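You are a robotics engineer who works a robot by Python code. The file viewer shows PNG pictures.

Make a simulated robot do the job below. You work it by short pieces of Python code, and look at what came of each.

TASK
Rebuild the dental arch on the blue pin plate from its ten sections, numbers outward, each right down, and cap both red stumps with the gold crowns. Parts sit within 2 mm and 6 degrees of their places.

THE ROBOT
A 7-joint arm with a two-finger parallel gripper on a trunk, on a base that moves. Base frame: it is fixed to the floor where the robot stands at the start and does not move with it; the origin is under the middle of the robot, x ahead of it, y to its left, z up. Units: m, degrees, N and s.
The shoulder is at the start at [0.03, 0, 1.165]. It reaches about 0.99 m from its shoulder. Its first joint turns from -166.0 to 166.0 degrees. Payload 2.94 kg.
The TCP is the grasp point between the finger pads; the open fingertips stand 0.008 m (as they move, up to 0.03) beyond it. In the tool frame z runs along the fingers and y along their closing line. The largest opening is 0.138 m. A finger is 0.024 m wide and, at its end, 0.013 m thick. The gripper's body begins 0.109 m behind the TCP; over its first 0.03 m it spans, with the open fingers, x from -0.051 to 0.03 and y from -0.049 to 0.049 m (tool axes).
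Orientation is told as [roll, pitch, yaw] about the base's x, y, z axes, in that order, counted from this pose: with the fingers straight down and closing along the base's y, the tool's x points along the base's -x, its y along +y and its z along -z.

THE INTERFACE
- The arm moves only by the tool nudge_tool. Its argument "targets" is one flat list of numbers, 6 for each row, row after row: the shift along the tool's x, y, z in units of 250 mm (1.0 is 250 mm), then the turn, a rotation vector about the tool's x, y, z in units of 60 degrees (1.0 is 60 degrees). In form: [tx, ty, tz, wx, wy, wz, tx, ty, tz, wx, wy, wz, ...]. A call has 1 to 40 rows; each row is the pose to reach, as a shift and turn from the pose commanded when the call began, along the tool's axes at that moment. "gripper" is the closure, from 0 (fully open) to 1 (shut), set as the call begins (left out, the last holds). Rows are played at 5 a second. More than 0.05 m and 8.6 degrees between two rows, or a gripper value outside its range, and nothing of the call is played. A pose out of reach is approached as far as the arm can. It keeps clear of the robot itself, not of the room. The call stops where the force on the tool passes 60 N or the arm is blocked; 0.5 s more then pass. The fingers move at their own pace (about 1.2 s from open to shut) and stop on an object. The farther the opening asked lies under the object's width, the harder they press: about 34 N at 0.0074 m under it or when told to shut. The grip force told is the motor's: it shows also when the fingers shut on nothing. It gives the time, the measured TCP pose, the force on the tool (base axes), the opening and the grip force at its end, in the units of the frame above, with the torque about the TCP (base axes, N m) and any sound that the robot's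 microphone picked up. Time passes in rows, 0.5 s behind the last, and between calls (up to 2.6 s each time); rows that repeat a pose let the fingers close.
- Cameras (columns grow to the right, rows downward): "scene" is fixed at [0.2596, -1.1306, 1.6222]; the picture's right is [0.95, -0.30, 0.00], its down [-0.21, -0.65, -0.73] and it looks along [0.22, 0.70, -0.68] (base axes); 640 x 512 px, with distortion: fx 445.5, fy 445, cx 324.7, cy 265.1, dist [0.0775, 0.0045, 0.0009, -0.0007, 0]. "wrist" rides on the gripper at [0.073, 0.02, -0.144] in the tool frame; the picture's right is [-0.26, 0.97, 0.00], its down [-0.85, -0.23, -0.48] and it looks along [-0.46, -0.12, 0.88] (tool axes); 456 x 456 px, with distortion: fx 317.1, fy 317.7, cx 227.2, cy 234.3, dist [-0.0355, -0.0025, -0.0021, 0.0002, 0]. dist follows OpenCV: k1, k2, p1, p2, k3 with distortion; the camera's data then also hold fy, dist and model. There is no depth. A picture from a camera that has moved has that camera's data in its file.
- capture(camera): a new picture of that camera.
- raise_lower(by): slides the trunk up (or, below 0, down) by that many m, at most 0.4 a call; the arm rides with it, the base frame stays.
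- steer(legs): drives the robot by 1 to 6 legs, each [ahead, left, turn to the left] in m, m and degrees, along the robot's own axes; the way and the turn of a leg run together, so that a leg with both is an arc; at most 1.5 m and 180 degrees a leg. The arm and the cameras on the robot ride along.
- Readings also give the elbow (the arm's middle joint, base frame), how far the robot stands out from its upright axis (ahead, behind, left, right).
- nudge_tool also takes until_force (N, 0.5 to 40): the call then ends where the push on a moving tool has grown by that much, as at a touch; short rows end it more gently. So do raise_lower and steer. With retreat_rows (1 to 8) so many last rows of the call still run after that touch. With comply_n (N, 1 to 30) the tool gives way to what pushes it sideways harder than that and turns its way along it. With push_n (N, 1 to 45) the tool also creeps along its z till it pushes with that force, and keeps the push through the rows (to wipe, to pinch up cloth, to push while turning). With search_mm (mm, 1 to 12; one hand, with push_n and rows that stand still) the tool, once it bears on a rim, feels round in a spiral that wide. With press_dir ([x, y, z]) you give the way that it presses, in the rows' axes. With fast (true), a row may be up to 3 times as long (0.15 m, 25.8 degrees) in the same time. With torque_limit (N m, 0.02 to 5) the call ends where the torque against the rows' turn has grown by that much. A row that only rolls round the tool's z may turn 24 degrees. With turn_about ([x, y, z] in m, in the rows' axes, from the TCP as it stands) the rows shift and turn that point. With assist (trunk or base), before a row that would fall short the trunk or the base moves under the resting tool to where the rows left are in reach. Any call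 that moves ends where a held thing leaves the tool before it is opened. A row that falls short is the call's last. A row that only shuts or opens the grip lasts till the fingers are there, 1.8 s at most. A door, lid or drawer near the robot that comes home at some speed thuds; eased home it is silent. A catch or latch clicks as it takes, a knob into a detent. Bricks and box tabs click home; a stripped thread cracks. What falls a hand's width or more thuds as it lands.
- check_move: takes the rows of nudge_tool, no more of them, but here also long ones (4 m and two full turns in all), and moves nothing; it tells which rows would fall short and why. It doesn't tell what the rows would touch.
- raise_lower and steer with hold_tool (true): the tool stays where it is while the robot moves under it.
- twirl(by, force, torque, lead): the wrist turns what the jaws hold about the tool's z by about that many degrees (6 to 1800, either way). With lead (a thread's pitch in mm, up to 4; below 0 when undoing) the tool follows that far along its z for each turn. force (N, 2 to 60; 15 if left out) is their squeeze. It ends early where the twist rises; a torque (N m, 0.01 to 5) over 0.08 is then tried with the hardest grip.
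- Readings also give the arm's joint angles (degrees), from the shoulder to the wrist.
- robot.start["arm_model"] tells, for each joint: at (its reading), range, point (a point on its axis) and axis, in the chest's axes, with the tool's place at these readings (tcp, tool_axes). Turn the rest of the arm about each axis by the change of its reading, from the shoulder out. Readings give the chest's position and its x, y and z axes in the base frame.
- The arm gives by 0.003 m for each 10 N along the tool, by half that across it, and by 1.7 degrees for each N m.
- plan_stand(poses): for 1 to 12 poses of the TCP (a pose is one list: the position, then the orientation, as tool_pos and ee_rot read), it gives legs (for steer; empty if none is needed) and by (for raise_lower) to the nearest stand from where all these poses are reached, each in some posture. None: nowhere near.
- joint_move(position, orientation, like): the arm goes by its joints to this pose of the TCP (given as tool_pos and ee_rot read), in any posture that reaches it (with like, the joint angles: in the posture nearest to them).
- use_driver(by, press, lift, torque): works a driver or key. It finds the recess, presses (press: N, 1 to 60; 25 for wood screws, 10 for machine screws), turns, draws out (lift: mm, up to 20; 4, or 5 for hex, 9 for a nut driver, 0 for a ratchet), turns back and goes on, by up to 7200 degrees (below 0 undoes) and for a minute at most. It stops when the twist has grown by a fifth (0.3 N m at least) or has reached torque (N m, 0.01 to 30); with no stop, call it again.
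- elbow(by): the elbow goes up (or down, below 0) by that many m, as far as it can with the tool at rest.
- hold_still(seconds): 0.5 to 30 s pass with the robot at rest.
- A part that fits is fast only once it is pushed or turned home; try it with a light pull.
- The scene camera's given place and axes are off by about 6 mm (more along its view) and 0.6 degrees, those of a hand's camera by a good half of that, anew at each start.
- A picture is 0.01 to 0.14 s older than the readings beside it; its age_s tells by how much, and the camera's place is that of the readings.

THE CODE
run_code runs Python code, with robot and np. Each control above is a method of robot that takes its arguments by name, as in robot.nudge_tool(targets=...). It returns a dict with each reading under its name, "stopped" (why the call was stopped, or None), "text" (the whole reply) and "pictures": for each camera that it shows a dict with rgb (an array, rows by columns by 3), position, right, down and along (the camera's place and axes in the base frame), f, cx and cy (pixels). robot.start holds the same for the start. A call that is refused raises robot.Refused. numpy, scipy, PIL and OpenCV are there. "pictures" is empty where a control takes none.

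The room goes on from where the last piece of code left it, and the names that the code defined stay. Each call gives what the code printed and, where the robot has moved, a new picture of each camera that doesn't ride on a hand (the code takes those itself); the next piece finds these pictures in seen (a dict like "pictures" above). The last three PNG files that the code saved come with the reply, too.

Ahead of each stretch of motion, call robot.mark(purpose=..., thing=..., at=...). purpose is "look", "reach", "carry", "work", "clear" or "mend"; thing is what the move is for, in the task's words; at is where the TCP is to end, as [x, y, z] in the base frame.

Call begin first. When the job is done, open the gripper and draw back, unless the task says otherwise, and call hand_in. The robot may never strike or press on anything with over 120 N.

Request:
begin()

```text
The code runs in /workdir/runs/start0.
time_s: 0.0
tool_pos: [0.1117, -0.4347, 1.0863]
ee_rot: [0.0, 0.0, 0.0]
force: [-0.9, 0.8, 0.7]
wrist_torque: [-0.04, 0.01, -0.04]
gripper_width: 0.138
grasp_force: 0.0
joint angles: [86.3, 14.5, 8.2, 105.8, -2.4, 59.9, -77.2]
elbow: [0.0419, -0.1204, 1.5046]
trunk travel left (down, up): [-0.385, 0.069]
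robot x, y, heading: [-0.0027, 0.0018, -0.0]
stands out: [0.283, 0.283, 0.283, 0.528]
chest position: [-0.001, -0.0001, 1.1645]
chest axes: [[1.0, 0.0, 0.0], [0.0, 1.0, 0.0], [0.0, 0.0, 1.0]]
at 0 s; pictures: scene
```

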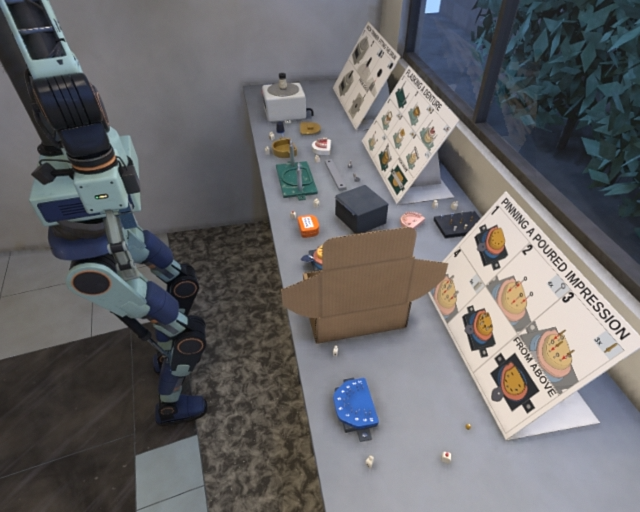

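```python
import cv2, json
from PIL import Image
print(robot.start.keys())
print({k:v for k,v in robot.start.items() if k not in('pictures',)})
s=robot.capture(camera='scene')
w=robot.capture(camera='wrist')
print(s.keys())
ps=s['pictures']['scene']; pw=w['pictures']['wrist']
print({k:v for k,v in ps.items() if k!='rgb'}); print({k:v for k,v in pw.items() if k!='rgb'})
Image.fromarray(ps['rgb']).resize((1600,1280),Image.LANCZOS).save('s.png')
Image.fromarray(pw['rgb']).resize((912,912),Image.LANCZOS).save('w.png')
```

```text
dict_keys(['stopped', 'text', 'time_s', 'tool_pos', 'ee_rot', 'force', 'wrist_torque', 'gripper_width', 'grasp_force', 'joint angles', 'elbow', 'trunk travel left (down, up)', 'robot x, y, heading', 'stands out', 'chest position', 'chest axes', 'pictures', 'arm_model'])
{'stopped': None, 'text': 'time_s: 0.0\ntool_pos: [0.1117, -0.4347, 1.0863]\nee_rot: [0.0, 0.0, 0.0]\nforce: [-0.9, 0.8, 0.7]\nwrist_torque: [-0.04, 0.01, -0.04]\ngripper_width: 0.138\ngrasp_force: 0.0\njoint angles: [86.3, 14.5, 8.2, 105.8, -2.4, 59.9, -77.2]\nelbow: [0.0419, -0.1204, 1.5046]\ntrunk travel left (down, up): [-0.385, 0.069]\nrobot x, y, heading: [-0.0027, 0.0018, -0.0]\nstands out: [0.283, 0.283, 0.283, 0.528]\nchest position: [-0.001, -0.0001, 1.1645]\nchest axes: [[1.0, 0.0, 0.0], [0.0, 1.0, 0.0], [0.0, 0.0, 1.0]]', 'time_s': 0.0, 'tool_pos': [0.1117, -0.4347, 1.0863], 'ee_rot': [0.0, 0.0, 0.0], 'force': [-0.9, 0.8, 0.7], 'wrist_torque': [-0.04, 0.01, -0.04], 'gripper_width': 0.138, 'grasp_force': 0.0, 'joint angles': [86.3, 14.5, 8.2, 105.8, -2.4, 59.9, -77.2], 'elbow': [0.0419, -0.1204, 1.5046], 'trunk travel left (down, up)': [-0.385, 0.069], 'robot x, y, heading': [-0.0027, 0.0018, -0.0], 'stands out': [0.283, 0.283, 0.283, 0.528], 'chest position': [-0.001, -0.0001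, 1.1645], 'chest axes': [[1.0, 0.0, 0.0], [0.0, 1.0, 0.0], [0.0, 0.0, 1.0]], 'arm_model': {'at': [86.34, 14.49, 8.18, 105.79, -2.35, 59.88, -77.22], 'range': [[-164.0, 164.0], [-84.0, 118.0], [-147.0, 147.0], [2.0, 147.0], [-164.0, 164.0], [-115.0, 115.0], [-172.0, 172.0]], 'point': [[0.03, 0.0, -0.14], [0.03, 0.0, 0.0], [0.0317, -0.027, 0.1046], [0.0427, -0.1223, 0.3401], [0.0666, -0.2338, 0.3134], [0.1121, -0.4346, 0.194], [0.1121, -0.4346, 0.124]], 'axis': [[0.0, 0.0, -1.0], [0.998, 0.0639, 0.0], [0.016, -0.2498, 0.9682], [0.979, 0.2008, 0.0356], [0.1913, -0.8435, -0.5019], [0.9753, 0.2211, 0.0001], [0.0001, 0.0001, -1.0]], 'slides': [False, False, False, False, False, False, False], 'tcp': [0.1121, -0.4346, -0.078], 'tool_axes': [[-1.0, 0.0001, -0.0001], [0.0001, 1.0, 0.0001], [0.0001, 0.0001, -1.0]]}}
dict_keys(['stopped', 'text', 'taken', 'pictures'])
{'position': array([ 0.2596, -1.1306,  1.6222]), 'right': array([ 0.9527, -0.304 ,  0.    ]), 'down': array([-0.2072, -0.6493, -0.7317]), 'along': array([ 0.2224,  0.6971, -0.6816]), 'f': 445.5, 'cx': 324.7, 'cy': 265.1, 'fy': 445.0, 'dist': array([ 0.0775,  0.0045,  0.0009, -0.0007,  0.    ]), 'model': 'radial', 'age_s': 0.091}
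{'position': array([ 0.0405, -0.4144,  1.2316]), 'right': array([2.629e-01, 9.649e-01, 1.000e-04]), 'down': array([ 0.8491, -0.2314,  0.4748]), 'along': array([ 0.4581, -0.1247, -0.8801]), 'f': 317.1, 'cx': 227.2, 'cy': 234.3, 'fy': 317.7, 'dist': array([-0.0355, -0.0025, -0.0021,  0.0002,  0.    ]), 'model': 'radial', 'age_s': 0.094}
at 0 s; pictures: s.png, w.png
```

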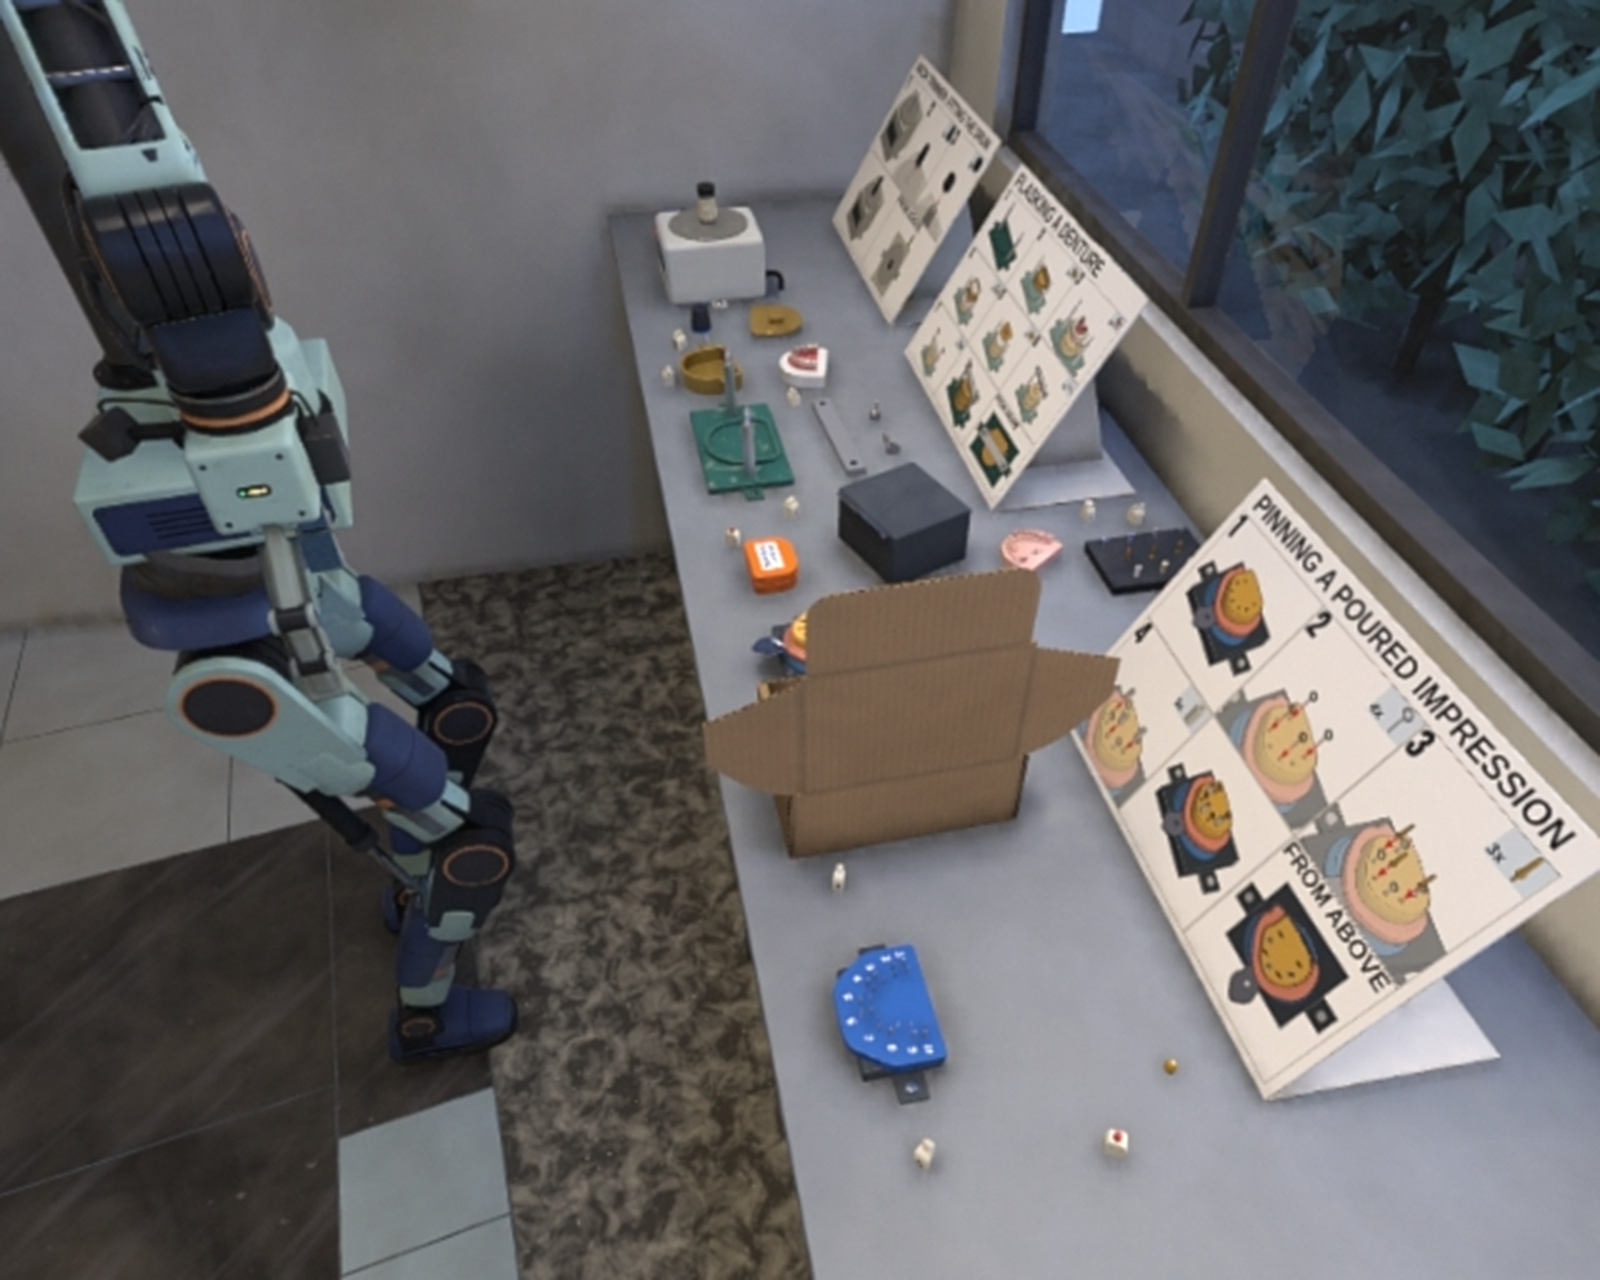

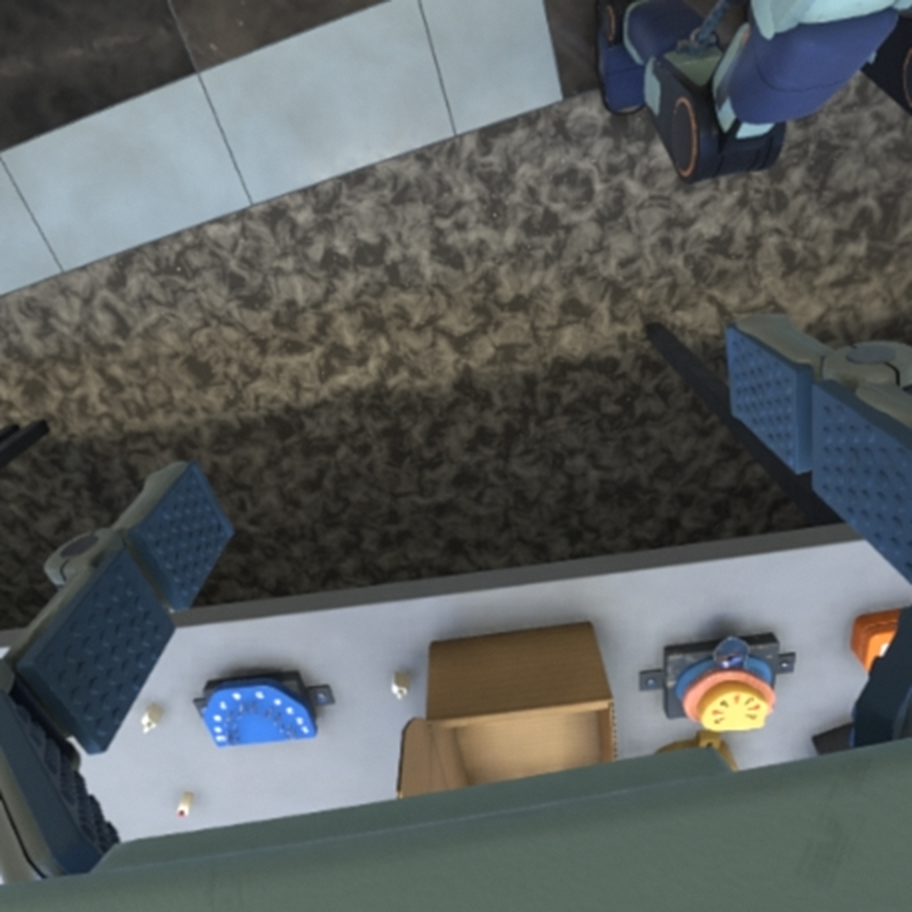

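```python
from scipy.spatial.transform import Rotation as Rot
from scipy.optimize import least_squares
def Kof(p): return np.array([[p['f'],0,p['cx']],[0,p['fy'],p['cy']],[0,0,1.]])
def Rc(p):
    M=np.array([p['right'],p['down'],p['along']],float).T
    u,s,v=np.linalg.svd(M); return u@v
def ray(p,uv):
    x=cv2.undistortPoints(np.array([[uv]],float),Kof(p),np.array(p['dist'],float))[0,0]
    d=Rc(p)@np.array([x[0],x[1],1]); return np.array(p['position'],float),d/np.linalg.norm(d)
def onz(p,uv,z):
    o,d=ray(p,uv); return o+d*(z-o[2])/d[2]
def proj(p,X):
    X=np.atleast_2d(np.array(X,float)); c=(X-p['position'])@Rc(p)
    uv,_=cv2.projectPoints(c,np.zeros(3),np.zeros(3),Kof(p),np.array(p['dist'],float)); return uv[:,0]
def tri(obs):
    A=np.zeros((3,3));b=np.zeros(3)
    for p,uv in obs:
        o,d=ray(p,uv);M=np.eye(3)-np.outer(d,d);A+=M;b+=M@o
    X=np.linalg.solve(A,b)
    return X,[np.round(proj(p,X)[0]-uv,1) for p,uv in obs]
def avgcap(cam,n=8):
    ps=[robot.capture(camera=cam)['pictures'][cam] for i in range(n)]
    p=dict(ps[-1]); p['rgb']=np.mean([q['rgb'].astype(float) for q in ps],0).round().astype(np.uint8); return p
def crop(p,c,r,sc=8,name=None,grid=True):
    img=p['rgb'] if isinstance(p,dict) else p
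    if np.isscalar(r): r=(r,r)
    x0=int(round(c[0]-r[0]));y0=int(round(c[1]-r[1]))
    M=np.array([[sc,0,-x0*sc+ (sc-1)/2],[0,sc,-y0*sc+(sc-1)/2]],float)
    o=cv2.warpAffine(img,M,(int(2*r[0]*sc),int(2*r[1]*sc)),flags=cv2.INTER_CUBIC)
    if grid:
        st=10 if sc>=6 else 20 if sc>=3 else 50
        for x in range((x0//st+1)*st,x0+2*r[0],st):
            X=int((x-x0)*sc+(sc-1)/2); cv2.line(o,(X,0),(X,8),(255,255,0),1); cv2.putText(o,str(x),(X-12,20),0,0.4,(255,255,0),1)
        for y in range((y0//st+1)*st,y0+2*r[1],st):
            Y=int((y-y0)*sc+(sc-1)/2); cv2.line(o,(0,Y),(8,Y),(255,255,0),1); cv2.putText(o,str(y),(10,Y+4),0,0.4,(255,255,0),1)
    if name: Image.fromarray(o).save(name)
    return o
S0=avgcap('scene',16); W0=avgcap('wrist',16)
print(np.abs(S0['rgb'].astype(float)-ps['rgb']).mean())
for a,b in [((335,351),(200,342)),((370,461),(75.5,359)),((446,456),(92,402)),((364.5,435),(0,0))]:
    print(tri([(S0,a),(W0,b)]))
crop(S0,(400,410),(90,75),7,'a.png'); crop(S0,(370,170),(120,105),6,'b.png'); crop(W0,(228,350),(228,80),3,'c.png')
```

```text
0.6201944986979167
(array([ 0.45868214, -0.57915624,  0.81866382]), [array([-0.2,  0.4]), array([0.3, 0.4])])
(array([ 0.44094292, -0.82246567,  0.82116144]), [array([-0.7,  0.9]), array([0.6, 0.7])])
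(array([ 0.57232028, -0.85490565,  0.82116315]), [array([-0.9,  1.6]), array([0.9, 1.2])])
(array([ 0.18679812, -0.69768768,  0.94700721]), [array([-161.6,  -31.9]), array([ 19.9, 282.3])])
at 0 s; pictures: a.png, b.png, c.png
```

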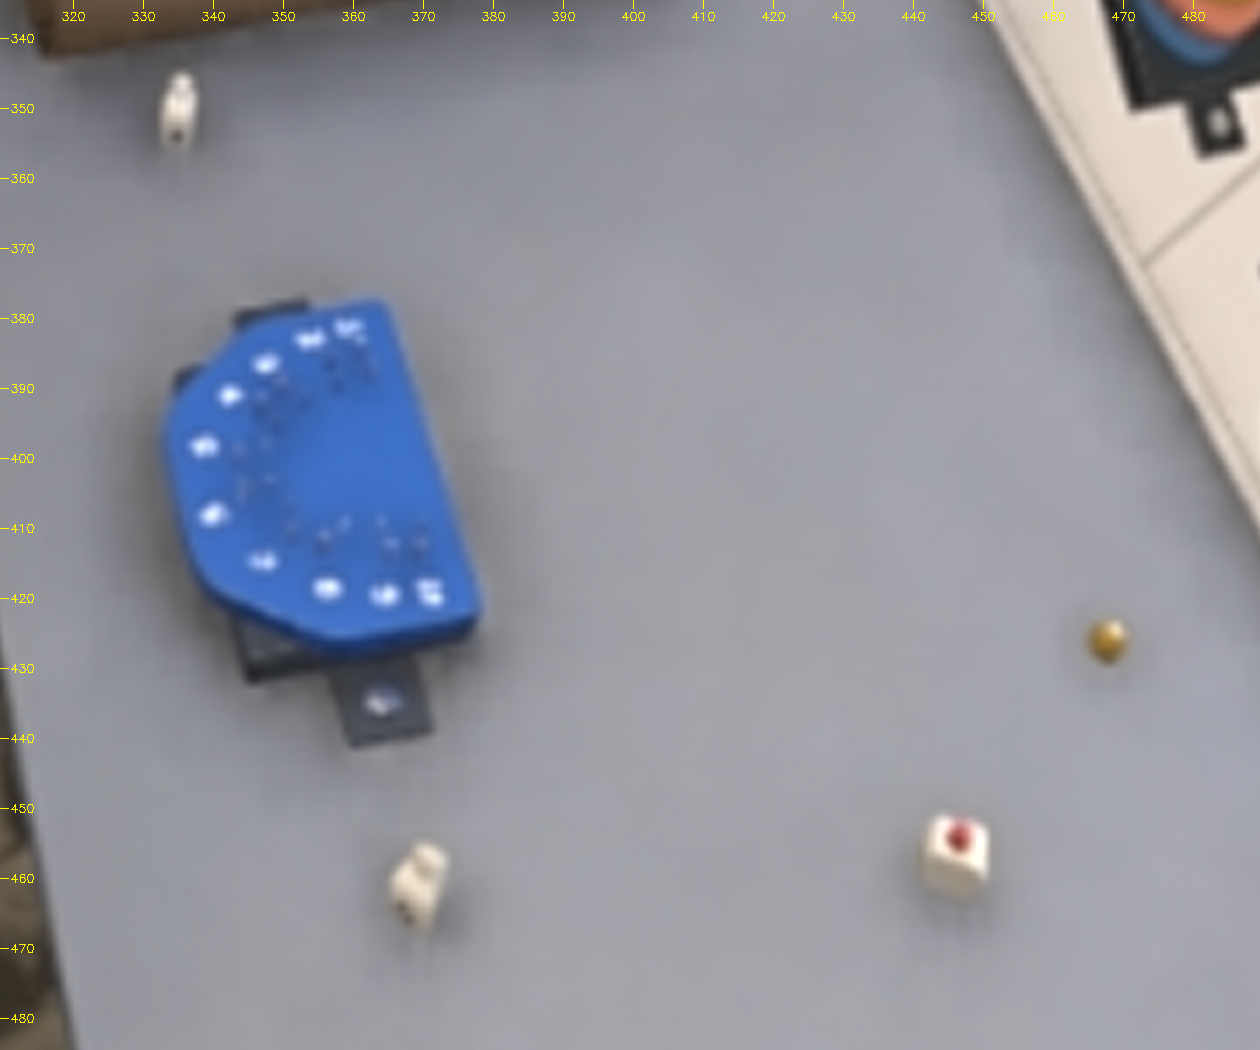

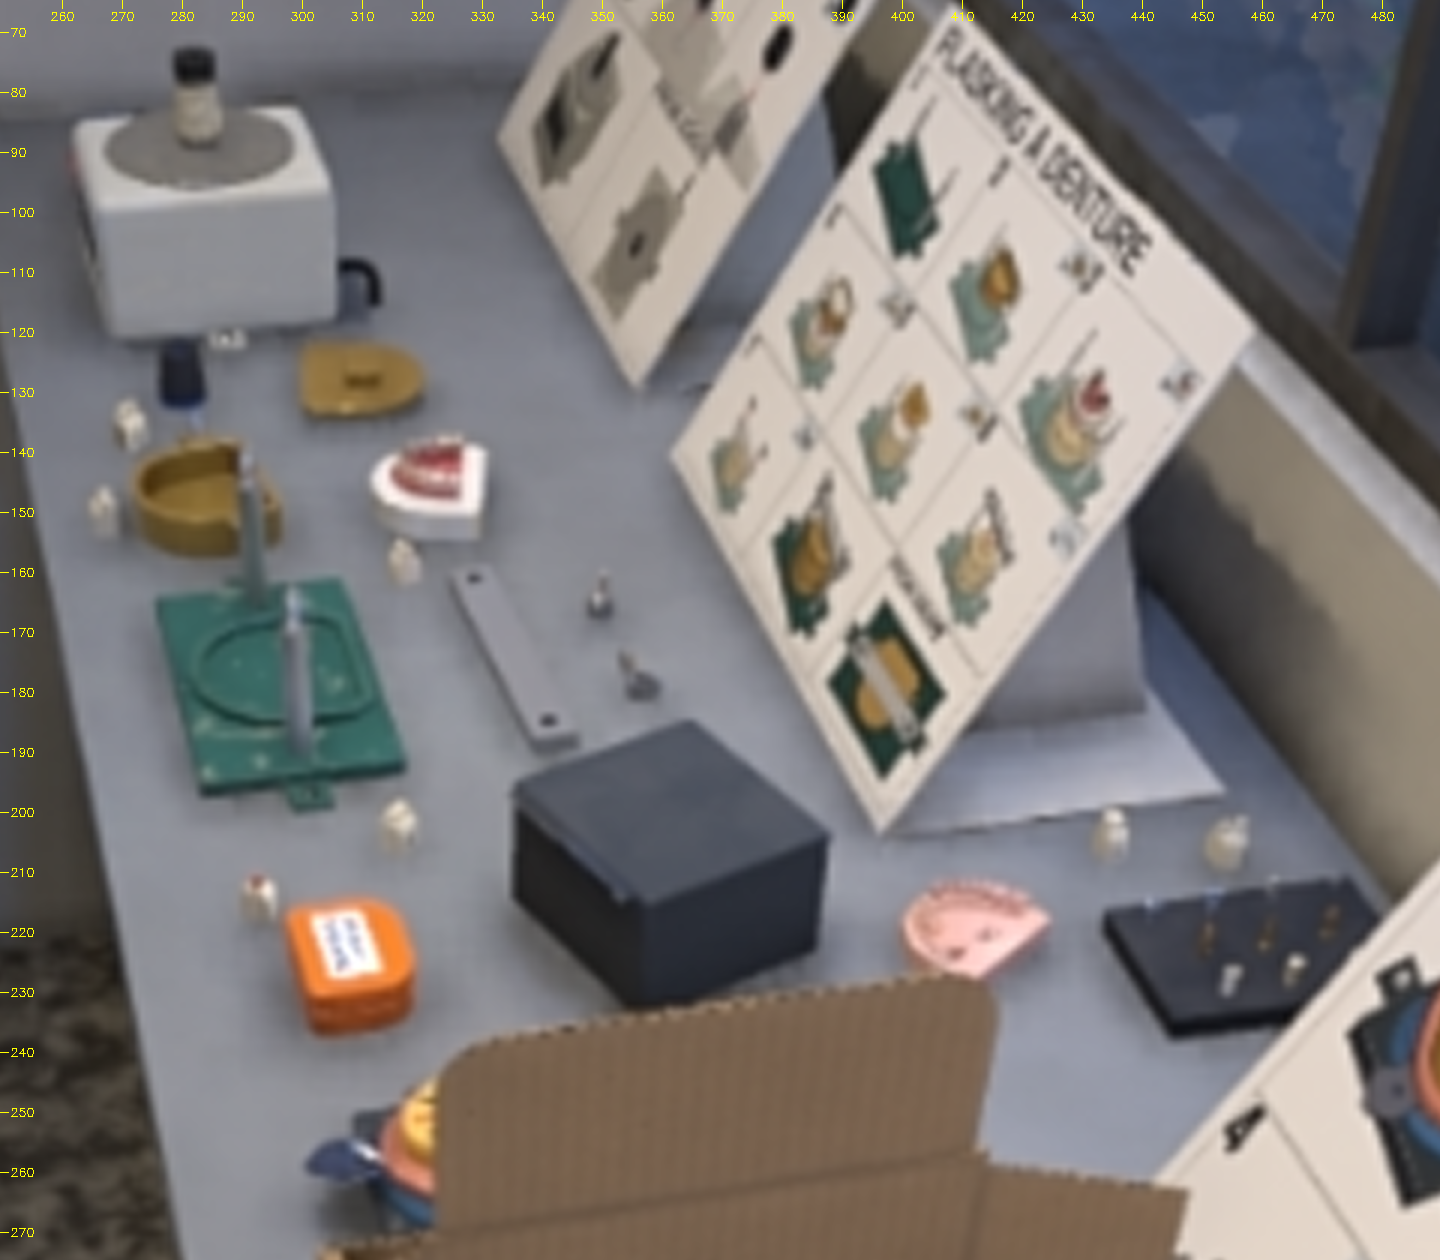

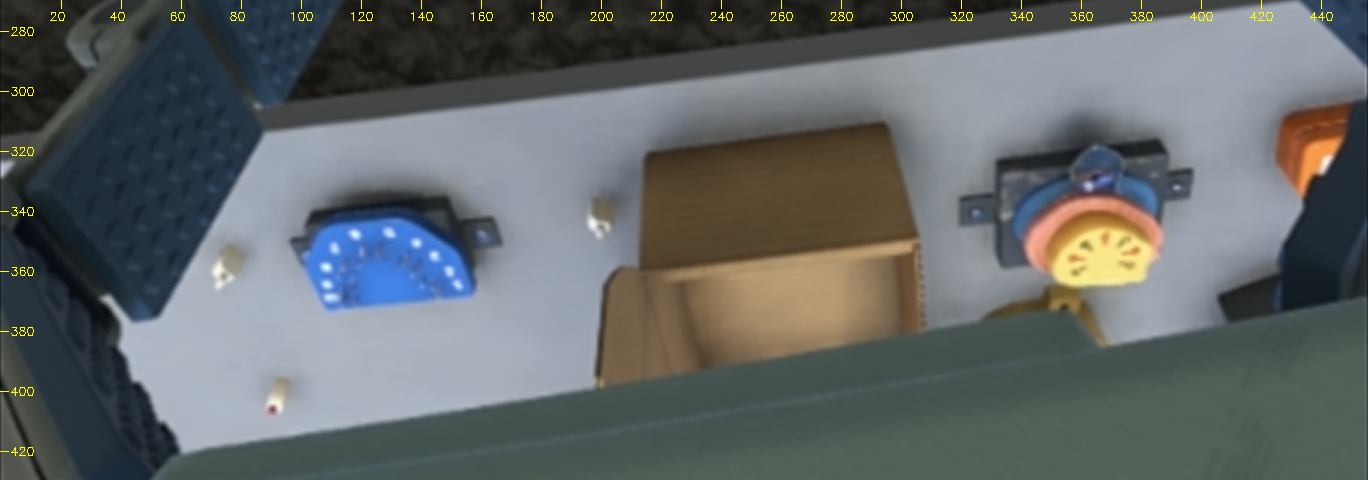

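```python
np.set_printoptions(precision=4,suppress=True,linewidth=160)
cand={'A':(335,351),'B':(369.5,461),'C':(446,457),'D':(316,202),'E':(293,214.5),'F':(317,158),'G':(271,135.5),'H':(267,150),'I':(434.5,204),'J':(454,205)}
for k,v in cand.items(): print(k,onz(S0,v,0.821))
print('crown',onz(S0,(468,426),0.815))
print('plate',[tri([(S0,a),(W0,b)]) for a,b in [((359.3,381.3),(152,364.3)),((371,419),(109.8,368.7)),((338.7,398.3),(128.8,347)),((340,408),(117.5,347.3))]])
for n,uv,z in [('edge',(322,480),.81),('edge',(280,270),.81),('edge',(243,87),.81),('boxbl',(316,342),.81),('boxbr',(408,327),.81),('poster1 bl',(507,440),.81),('poster1 far',(428,292),.81),('poster2',(396,203),.81),('poster2',(361,140),.81),('blackbox',(356,233),.81),('blackbox',(386,222),.81),('blackbox',(335,214),.81),('pins',(445,237),.81),('pins',(434,221),.81),('orange',(310,228),.825),('post',(300,190),.82),('post',(293,165),.82),('wall',(470,205),.81),('wall',(630,404),.81)]:
    print(n,onz(S0,uv,z))
print(robot.start['arm_model'])
```

```text
A [ 0.4589 -0.58    0.821 ]
B [ 0.4418 -0.8211  0.821 ]
C [ 0.5744 -0.8544  0.821 ]
D [ 0.5829 -0.0286  0.821 ]
E [ 0.4982 -0.0697  0.821 ]
F [0.6644 0.2275 0.821 ]
G [0.5467 0.44   0.821 ]
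H [0.5082 0.3359 0.821 ]
I [ 0.9267 -0.1508  0.821 ]
J [ 0.9803 -0.174   0.821 ]
crown [ 0.6455 -0.8129  0.815 ]
plate [(array([ 0.4764, -0.6761,  0.835 ]), [array([-0.6,  1. ]), array([0.8, 1. ])]), (array([ 0.468 , -0.7578,  0.8354]), [array([-0.8,  1.2]), array([0.9, 1.1])]), (array([ 0.4242, -0.6992,  0.8348]), [array([-0.9,  1.2]), array([1. , 1.2])]), (array([ 0.4198, -0.7192,  0.8348]), [array([-0.9,  1.2]), array([1. , 1.2])])]
edge [ 0.3533 -0.8217  0.81  ]
edge [ 0.4064 -0.2821  0.81  ]
edge [0.5328 0.9547 0.81  ]
boxbl [ 0.4287 -0.5362  0.81  ]
boxbr [ 0.6446 -0.5594  0.81  ]
poster1 bl [ 0.7017 -0.8549  0.81  ]
poster1 far [ 0.7409 -0.4726  0.81  ]
poster2 [ 0.8246 -0.0954  0.81  ]
poster2 [0.8684 0.3233 0.81  ]
blackbox [ 0.6526 -0.1973  0.81  ]
blackbox [ 0.756  -0.1757  0.81  ]
blackbox [ 0.6241 -0.0915  0.81  ]
pins [ 0.8875 -0.292   0.81  ]
pins [ 0.8934 -0.215   0.81  ]
orange [ 0.5271 -0.1528  0.825 ]
post [0.5536 0.0522 0.82  ]
post [0.5717 0.2087 0.82  ]
wall [ 1.0366 -0.1761  0.81  ]
wall [ 0.97   -0.8577  0.81  ]
{'at': [86.34, 14.49, 8.18, 105.79, -2.35, 59.88, -77.22], 'range': [[-164.0, 164.0], [-84.0, 118.0], [-147.0, 147.0], [2.0, 147.0], [-164.0, 164.0], [-115.0, 115.0], [-172.0, 172.0]], 'point': [[0.03, 0.0, -0.14], [0.03, 0.0, 0.0], [0.0317, -0.027, 0.1046], [0.0427, -0.1223, 0.3401], [0.0666, -0.2338, 0.3134], [0.1121, -0.4346, 0.194], [0.1121, -0.4346, 0.124]], 'axis': [[0.0, 0.0, -1.0], [0.998, 0.0639, 0.0], [0.016, -0.2498, 0.9682], [0.979, 0.2008, 0.0356], [0.1913, -0.8435, -0.5019], [0.9753, 0.2211, 0.0001], [0.0001, 0.0001, -1.0]], 'slides': [False, False, False, False, False, False, False], 'tcp': [0.1121, -0.4346, -0.078], 'tool_axes': [[-1.0, 0.0001, -0.0001], [0.0001, 1.0, 0.0001], [0.0001, 0.0001, -1.0]]}
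at 0 s; pictures: none, as the robot has not moved
```

```python
from scipy.spatial.transform import Slerp
from scipy.interpolate import PchipInterpolator
R0=np.diag([-1.,1,-1])
def RM(rpy): return Rot.from_euler('xyz',rpy,degrees=True).as_matrix()@R0
def RPY(R): return Rot.from_matrix(R@R0).as_euler('xyz',degrees=True)
def Rz(a): return Rot.from_euler('z',a,degrees=True).as_matrix()
AM=robot.start['arm_model']
def fk(q,allp=False):
    T=np.eye(4);P=[]
    for i in range(7):
        a=np.array(AM['axis'][i]);a=a/np.linalg.norm(a);p=np.array(AM['point'][i])
        P.append(T[:3,:3]@p+T[:3,3])
        R=Rot.from_rotvec(a*np.radians(q[i]-AM['at'][i])).as_matrix()
        M=np.eye(4);M[:3,:3]=R;M[:3,3]=p-R@p;T=T@M
    pos=T[:3,:3]@np.array(AM['tcp'])+T[:3,3];R=T[:3,:3]@R0
    return (pos,R,np.array(P)) if allp else (pos,R)
class St: pass
st=St(); st.p=np.array(robot.start['tool_pos']); st.R=RM(robot.start['ee_rot']); st.r=robot.start; LOG=[]
def show(r):
    print('t',r['time_s'],'stop',r['stopped'],'pos',r['tool_pos'],'rot',r['ee_rot'],'F',r['force'],'T',r['wrist_torque'],'w',r['gripper_width'],'gf',r['grasp_force'],'q',r['joint angles'],'base',r['robot x, y, heading'],'chest',r['chest position'])
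    known=('time_s','tool_pos','ee_rot','force:','wrist_torque','gripper_width','grasp_force','joint angles','elbow','trunk travel','robot x','stands out','chest')
    for l in r['text'].split('\n'):
        if not l.startswith(known): print('   >',l)
def rows_of(poses):
    out=[]
    for p,R in poses:
        out+=list(st.R.T@(np.array(p)-st.p)/0.25)+list(np.degrees(Rot.from_matrix(st.R.T@R).as_rotvec())/60)
    return [float(x) for x in out]
def path(wps,v=0.04,w=7.5,minrows=2):
    # wps: list of (pos, rpy); yaw is interpolated as given (unwrapped)
    r0=RPY(st.R); 
    if hasattr(st,'yaw'): r0[2]+=360*round((st.yaw-r0[2])/360)
    X=np.array([np.r_[st.p,r0]]+[np.r_[p,r] for p,r in wps],float)
    d=np.maximum(np.linalg.norm(np.diff(X[:,:3],axis=0),axis=1)/v,np.linalg.norm(np.diff(X[:,3:],axis=0),axis=1)/w)+1e-6
    f=PchipInterpolator(np.r_[0,np.cumsum(d)],X); u=np.linspace(0,d.sum(),600); Y=f(u)
    dd=np.maximum(np.linalg.norm(np.diff(Y[:,:3],axis=0),axis=1)/v,np.linalg.norm(np.diff(Y[:,3:],axis=0),axis=1)/w)+1e-9
    s=np.r_[0,np.cumsum(dd)]
    n=minrows
    while True:
        k=np.arange(n); prof=np.minimum(1,np.minimum((k+1)/2.2,(n-k-0.3)/3.0))
        if prof.sum()>=s[-1]: break
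        n+=1
    ss=np.cumsum(prof)/prof.sum()*s[-1]
    Z=f(np.interp(ss,s,u))
    return [(z[:3],RM(z[3:])) for z in Z],X[-1,5]
def play(poses,quiet=False,**kw):
    for i in range(0,len(poses),40):
        ch=poses[i:i+40]
        r=robot.nudge_tool(targets=rows_of(ch),**kw); st.r=r
        if r['stopped']: st.p=np.array(r['tool_pos']); st.R=RM(r['ee_rot'])
        else: st.p=np.array(ch[-1][0],float); st.R=ch[-1][1]
        LOG.append((st.p.copy(),st.R.copy(),{k:v for k,v in r.items() if k!='pictures'}))
        if r['stopped']: break
    if not quiet: show(r); print('   meas-cmd mm',np.round((np.array(r['tool_pos'])-st.p)*1000,1))
    return r
def go(wps,v=0.04,w=7.5,minrows=2,hold=0,**kw):
    P,y=path(wps,v,w,minrows); r=play(P+[P[-1]]*hold,**kw)
    if not r['stopped']: st.yaw=y
    return r
def chk(wps):
    P,y=path(wps); print(len(P),'rows'); P=P[::-1][::max(1,(len(P)+39)//40)][::-1]
    print(robot.check_move(targets=rows_of(P))['text'])
def sync(r): st.r=r; st.p=np.array(r['tool_pos']); st.R=RM(r['ee_rot']); show(r)
st.yaw=0
chk([((0.33,-0.22,1.19),(0,0,0))])
for P in [[[0.98,-0.174,0.85,0,0,0]],[[0.98,-0.174,0.85,0,-25,0]],[[0.927,-0.15,0.85,0,0,0]],[[0.547,0.44,0.85,0,0,0],[0.45,-0.72,0.87,0,0,0]],[[0.645,-0.813,0.85,0,0,0],[0.45,-0.72,0.87,0,0,0],[0.583,-0.03,0.85,0,0,0]]]:
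    print(robot.plan_stand(poses=P)['text'])
```

```text
11 rows
every row is in reach
legs: None
by: None
legs: [[0.3, 0.15, 0.0]]
by: 0.0
legs: [[0.3, 0.15, 0.0]]
by: 0.0
legs: None
by: None
legs: [[0.225, -0.45, 0.0]]
by: 0.0
at 0 s; pictures: scene
```

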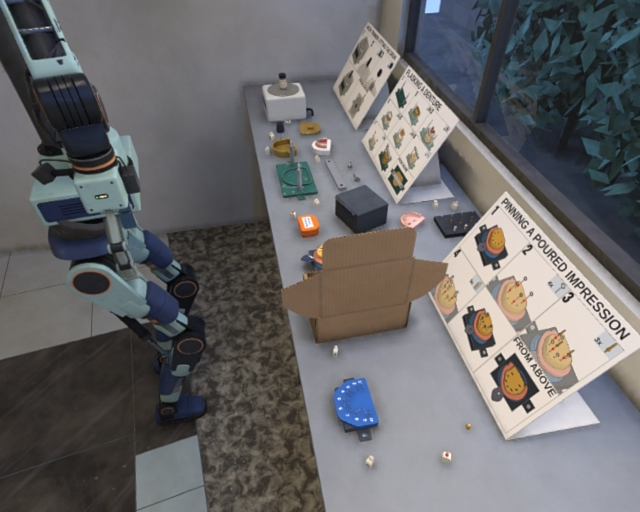

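```python
robot.mark(purpose='reach',thing='arch sections by the blue pin plate',at=[0.35,-0.20,1.20])
go([((0.35,-0.20,1.20),(0,0,0))])
W1=avgcap('wrist',12); crop(W1,(228,228),228,3,'w.png')
print({k:v for k,v in W1.items() if k!='rgb'})
```

```text
t 2.6 stop None pos [0.352, -0.1993, 1.2014] rot [-0.1, 0.1, 0.0] F [0.2, -0.5, -0.7] T [0.02, 0.02, 0.03] w 0.138 gf 0.0 q [59.0, -0.8, 26.9, 104.7, 0.3, 76.0, -32.1] base [-0.0027, 0.0018, -0.0] chest [-0.0009, -0.0002, 1.1645]
   > joints allow a turn about the tool's z of: [200.0, -140.0]
   meas-cmd mm [2.  0.7 1.4]
{'position': array([ 0.2792, -0.1785,  1.3469]), 'right': array([ 0.261 ,  0.9653, -0.0027]), 'down': array([ 0.8502, -0.2285,  0.4742]), 'along': array([ 0.4572, -0.1261, -0.8804]), 'f': 317.1, 'cx': 227.2, 'cy': 234.3, 'fy': 317.7, 'dist': array([-0.0355, -0.0025, -0.0021,  0.0002,  0.    ]), 'model': 'radial', 'age_s': 0.104}
at 3 s; pictures: scene, w.png
```

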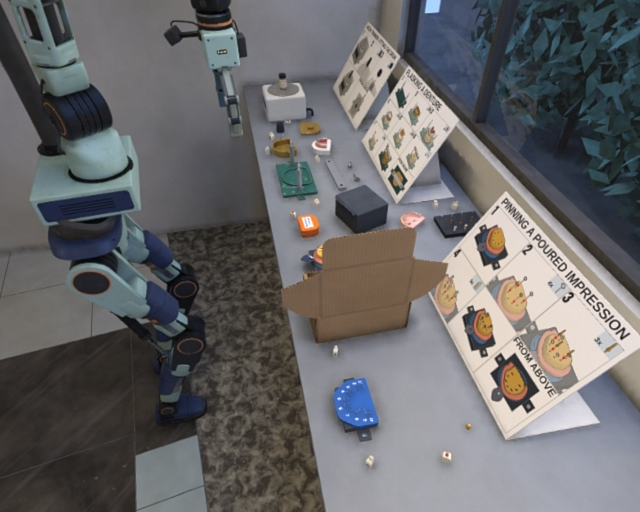

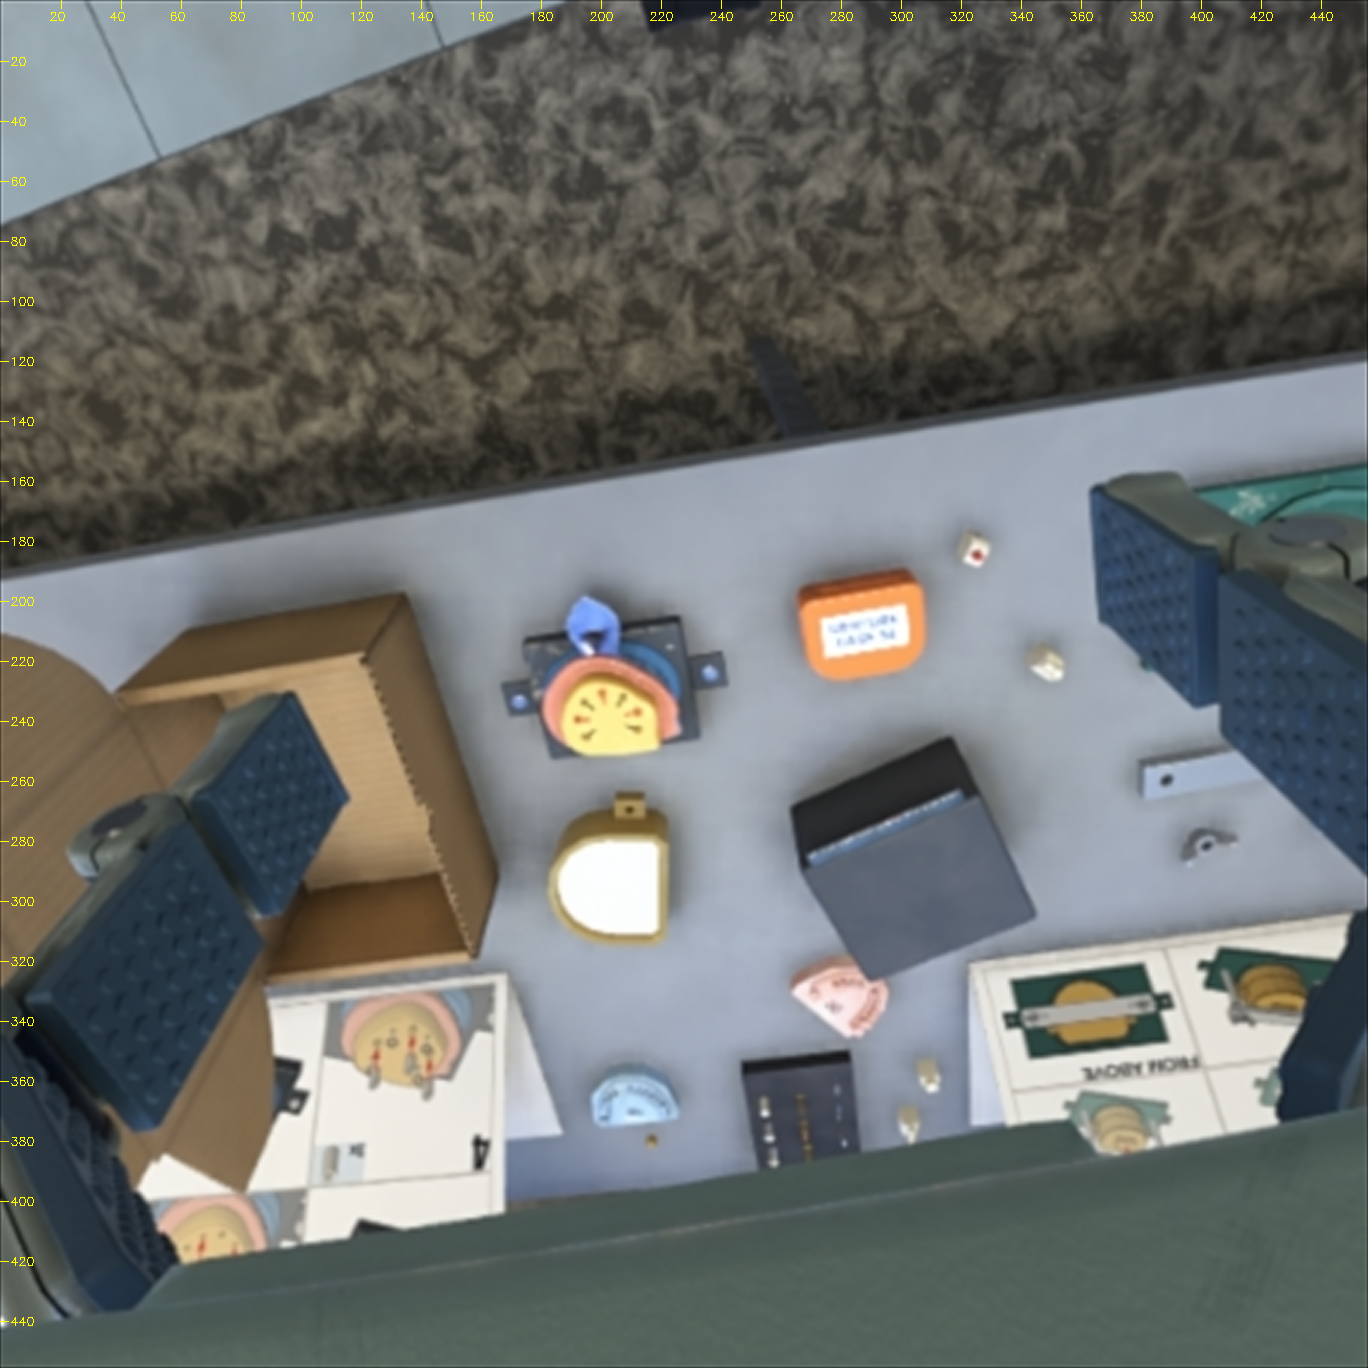

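```python
for n,a,b in [('E',(293,214.5),(324.5,182.7)),('D',(316,202),(348.7,221)),('I',(434.5,204),(309.3,358)),('J',(454,205),(302.7,373.7)),('bb top corner',(387.5,204),(290.7,326)),('bb top2',(364.5,184.5),(344.7,304.5)),('bar hole',(341,184.5),(388.3,259.3)),('poster2 corner',(396,203.5),(323,320.7)),('post1 corner',(428,292),(168.7,324))]:
    print(n,tri([(S0,a),(W1,b)]))
print('crown2',onz(W1,(216.7,379.7),0.815))
for n,a,b in [('box bl',(214.5,321),(62,210)),('box br',(295,310.7),(134.5,197)),('box tr',(305.5,349),(120.5,217)),('box tl',(212.5,359.5),(39,230)),('screw',(324.7,340.3),(173,233.3)),('screw',(392,331.5),(236.5,224))]:
    print(n,tri([(W0,a),(W1,b)]))
crop(S0,(370,280),(100,70),7,'a.png'); crop(W1,(260,360),(70,40),10,'b.png'); crop(W1,(335,200),(35,35),14,'c.png')
for uv in [(283,290),(325,238),(413,228),(447,264),(322,275),(413,257),(321,316)]:
    o,d=ray(S0,uv); print(uv,[ (np.round(o+d*(y-o[1])/d[1],3), proj(W1,o+d*(y-o[1])/d[1])[0].round(), proj(W0,o+d*(y-o[1])/d[1])[0].round()) for y in (-0.5,-0.54,-0.58)])
```

```text
E (array([ 0.5   , -0.0632,  0.8162]), [array([ 0.1, -0. ]), array([-0. , -0.1])])
D (array([ 0.5827, -0.0301,  0.8223]), [array([ 0.1, -0.1]), array([-0.1, -0.2])])
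I (array([ 0.9268, -0.1514,  0.8225]), [array([ 0.2, -0.3]), array([-0.2, -0.5])])
J (array([ 0.9799, -0.175 ,  0.8226]), [array([ 0.2, -0.2]), array([-0.1, -0.3])])
bb top corner (array([ 0.7539, -0.1776,  0.8783]), [array([ 0.4, -0.5]), array([-0.4, -0.8])])
bb top2 (array([ 0.7249, -0.0687,  0.8817]), [array([ 0.1, -0.1]), array([-0.1, -0.3])])
bar hole (array([0.689 , 0.0397, 0.8221]), [array([ 0., -0.]), array([-0. , -0.1])])
poster2 corner (array([ 0.8205, -0.1049,  0.8168]), [array([ 0.3, -0.4]), array([-0.3, -0.6])])
post1 corner (array([ 0.7578, -0.4539,  0.791 ]), [array([ 1.4, -1.4]), array([-0.7, -2. ])])
crown2 [ 0.9566 -0.3911  0.815 ]
box bl (array([ 0.4304, -0.5448,  0.8024]), [array([-0.2,  0.3]), array([ 0.2, -0.2])])
box br (array([ 0.4416, -0.3997,  0.8054]), [array([-0. ,  0.1]), array([ 0. , -0.1])])
box tr (array([ 0.4414, -0.3995,  0.8916]), [array([-0.1,  0.1]), array([ 0.1, -0.1])])
box tl (array([ 0.4294, -0.5441,  0.8879]), [array([ 0.2, -0.2]), array([-0.2,  0.2])])
screw (array([ 0.5315, -0.3573,  0.8038]), [array([-0.1,  0.1]), array([ 0.1, -0.1])])
screw (array([ 0.5435, -0.2327,  0.8044]), [array([-0.2,  0.3]), array([ 0.2, -0.3])])
(283, 290) [(array([ 0.371, -0.5  ,  0.961]), array([ 16., 211.]), array([231., 370.])), (array([ 0.364, -0.54 ,  1.003]), array([-33., 227.]), array([196., 402.])), (array([ 0.357, -0.58 ,  1.045]), array([-89., 246.]), array([155., 440.]))]
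(325, 238) [(array([ 0.461, -0.5  ,  1.077]), array([  3., 320.]), array([253., 508.])), (array([ 0.449, -0.54 ,  1.111]), array([-53., 340.]), array([214., 547.])), (array([ 0.436, -0.58 ,  1.146]), array([-117.,  362.]), array([167., 591.]))]
(413, 228) [(array([ 0.65 , -0.5  ,  1.056]), array([ 86., 401.]), array([280., 543.])), (array([ 0.625, -0.54 ,  1.092]), array([ 42., 418.]), array([251., 573.])), (array([ 0.601, -0.58 ,  1.128]), array([ -8., 437.]), array([217., 606.]))]
(447, 264) [(array([ 0.754, -0.5  ,  0.926]), array([135., 373.]), array([281., 479.])), (array([ 0.723, -0.54 ,  0.97 ]), array([102., 386.]), array([259., 501.])), (array([ 0.692, -0.58 ,  1.014]), array([ 65., 400.]), array([234., 526.]))]
(322, 275) [(array([ 0.455, -0.5  ,  0.979]), array([ 42., 268.]), array([247., 421.])), (array([ 0.443, -0.54 ,  1.02 ]), array([ -5., 285.]), array([215., 452.])), (array([ 0.43 , -0.58 ,  1.061]), array([-59., 303.]), array([177., 488.]))]
(413, 257) [(array([ 0.662, -0.5  ,  0.973]), array([107., 362.]), array([275., 484.])), (array([ 0.637, -0.54 ,  1.014]), array([ 70., 376.]), array([250., 510.])), (array([ 0.611, -0.58 ,  1.055]), array([ 26., 392.]), array([221., 539.]))]
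(321, 316) [(array([ 0.452, -0.5  ,  0.851]), array([ 78., 226.]), array([242., 346.])), (array([ 0.44, -0.54,  0.9 ]), array([ 41., 238.]), array([217., 369.])), (array([ 0.428, -0.58 ,  0.949]), array([ -3., 253.]), array([187., 397.]))]
at 3 s; pictures: a.png, b.png, c.png
```

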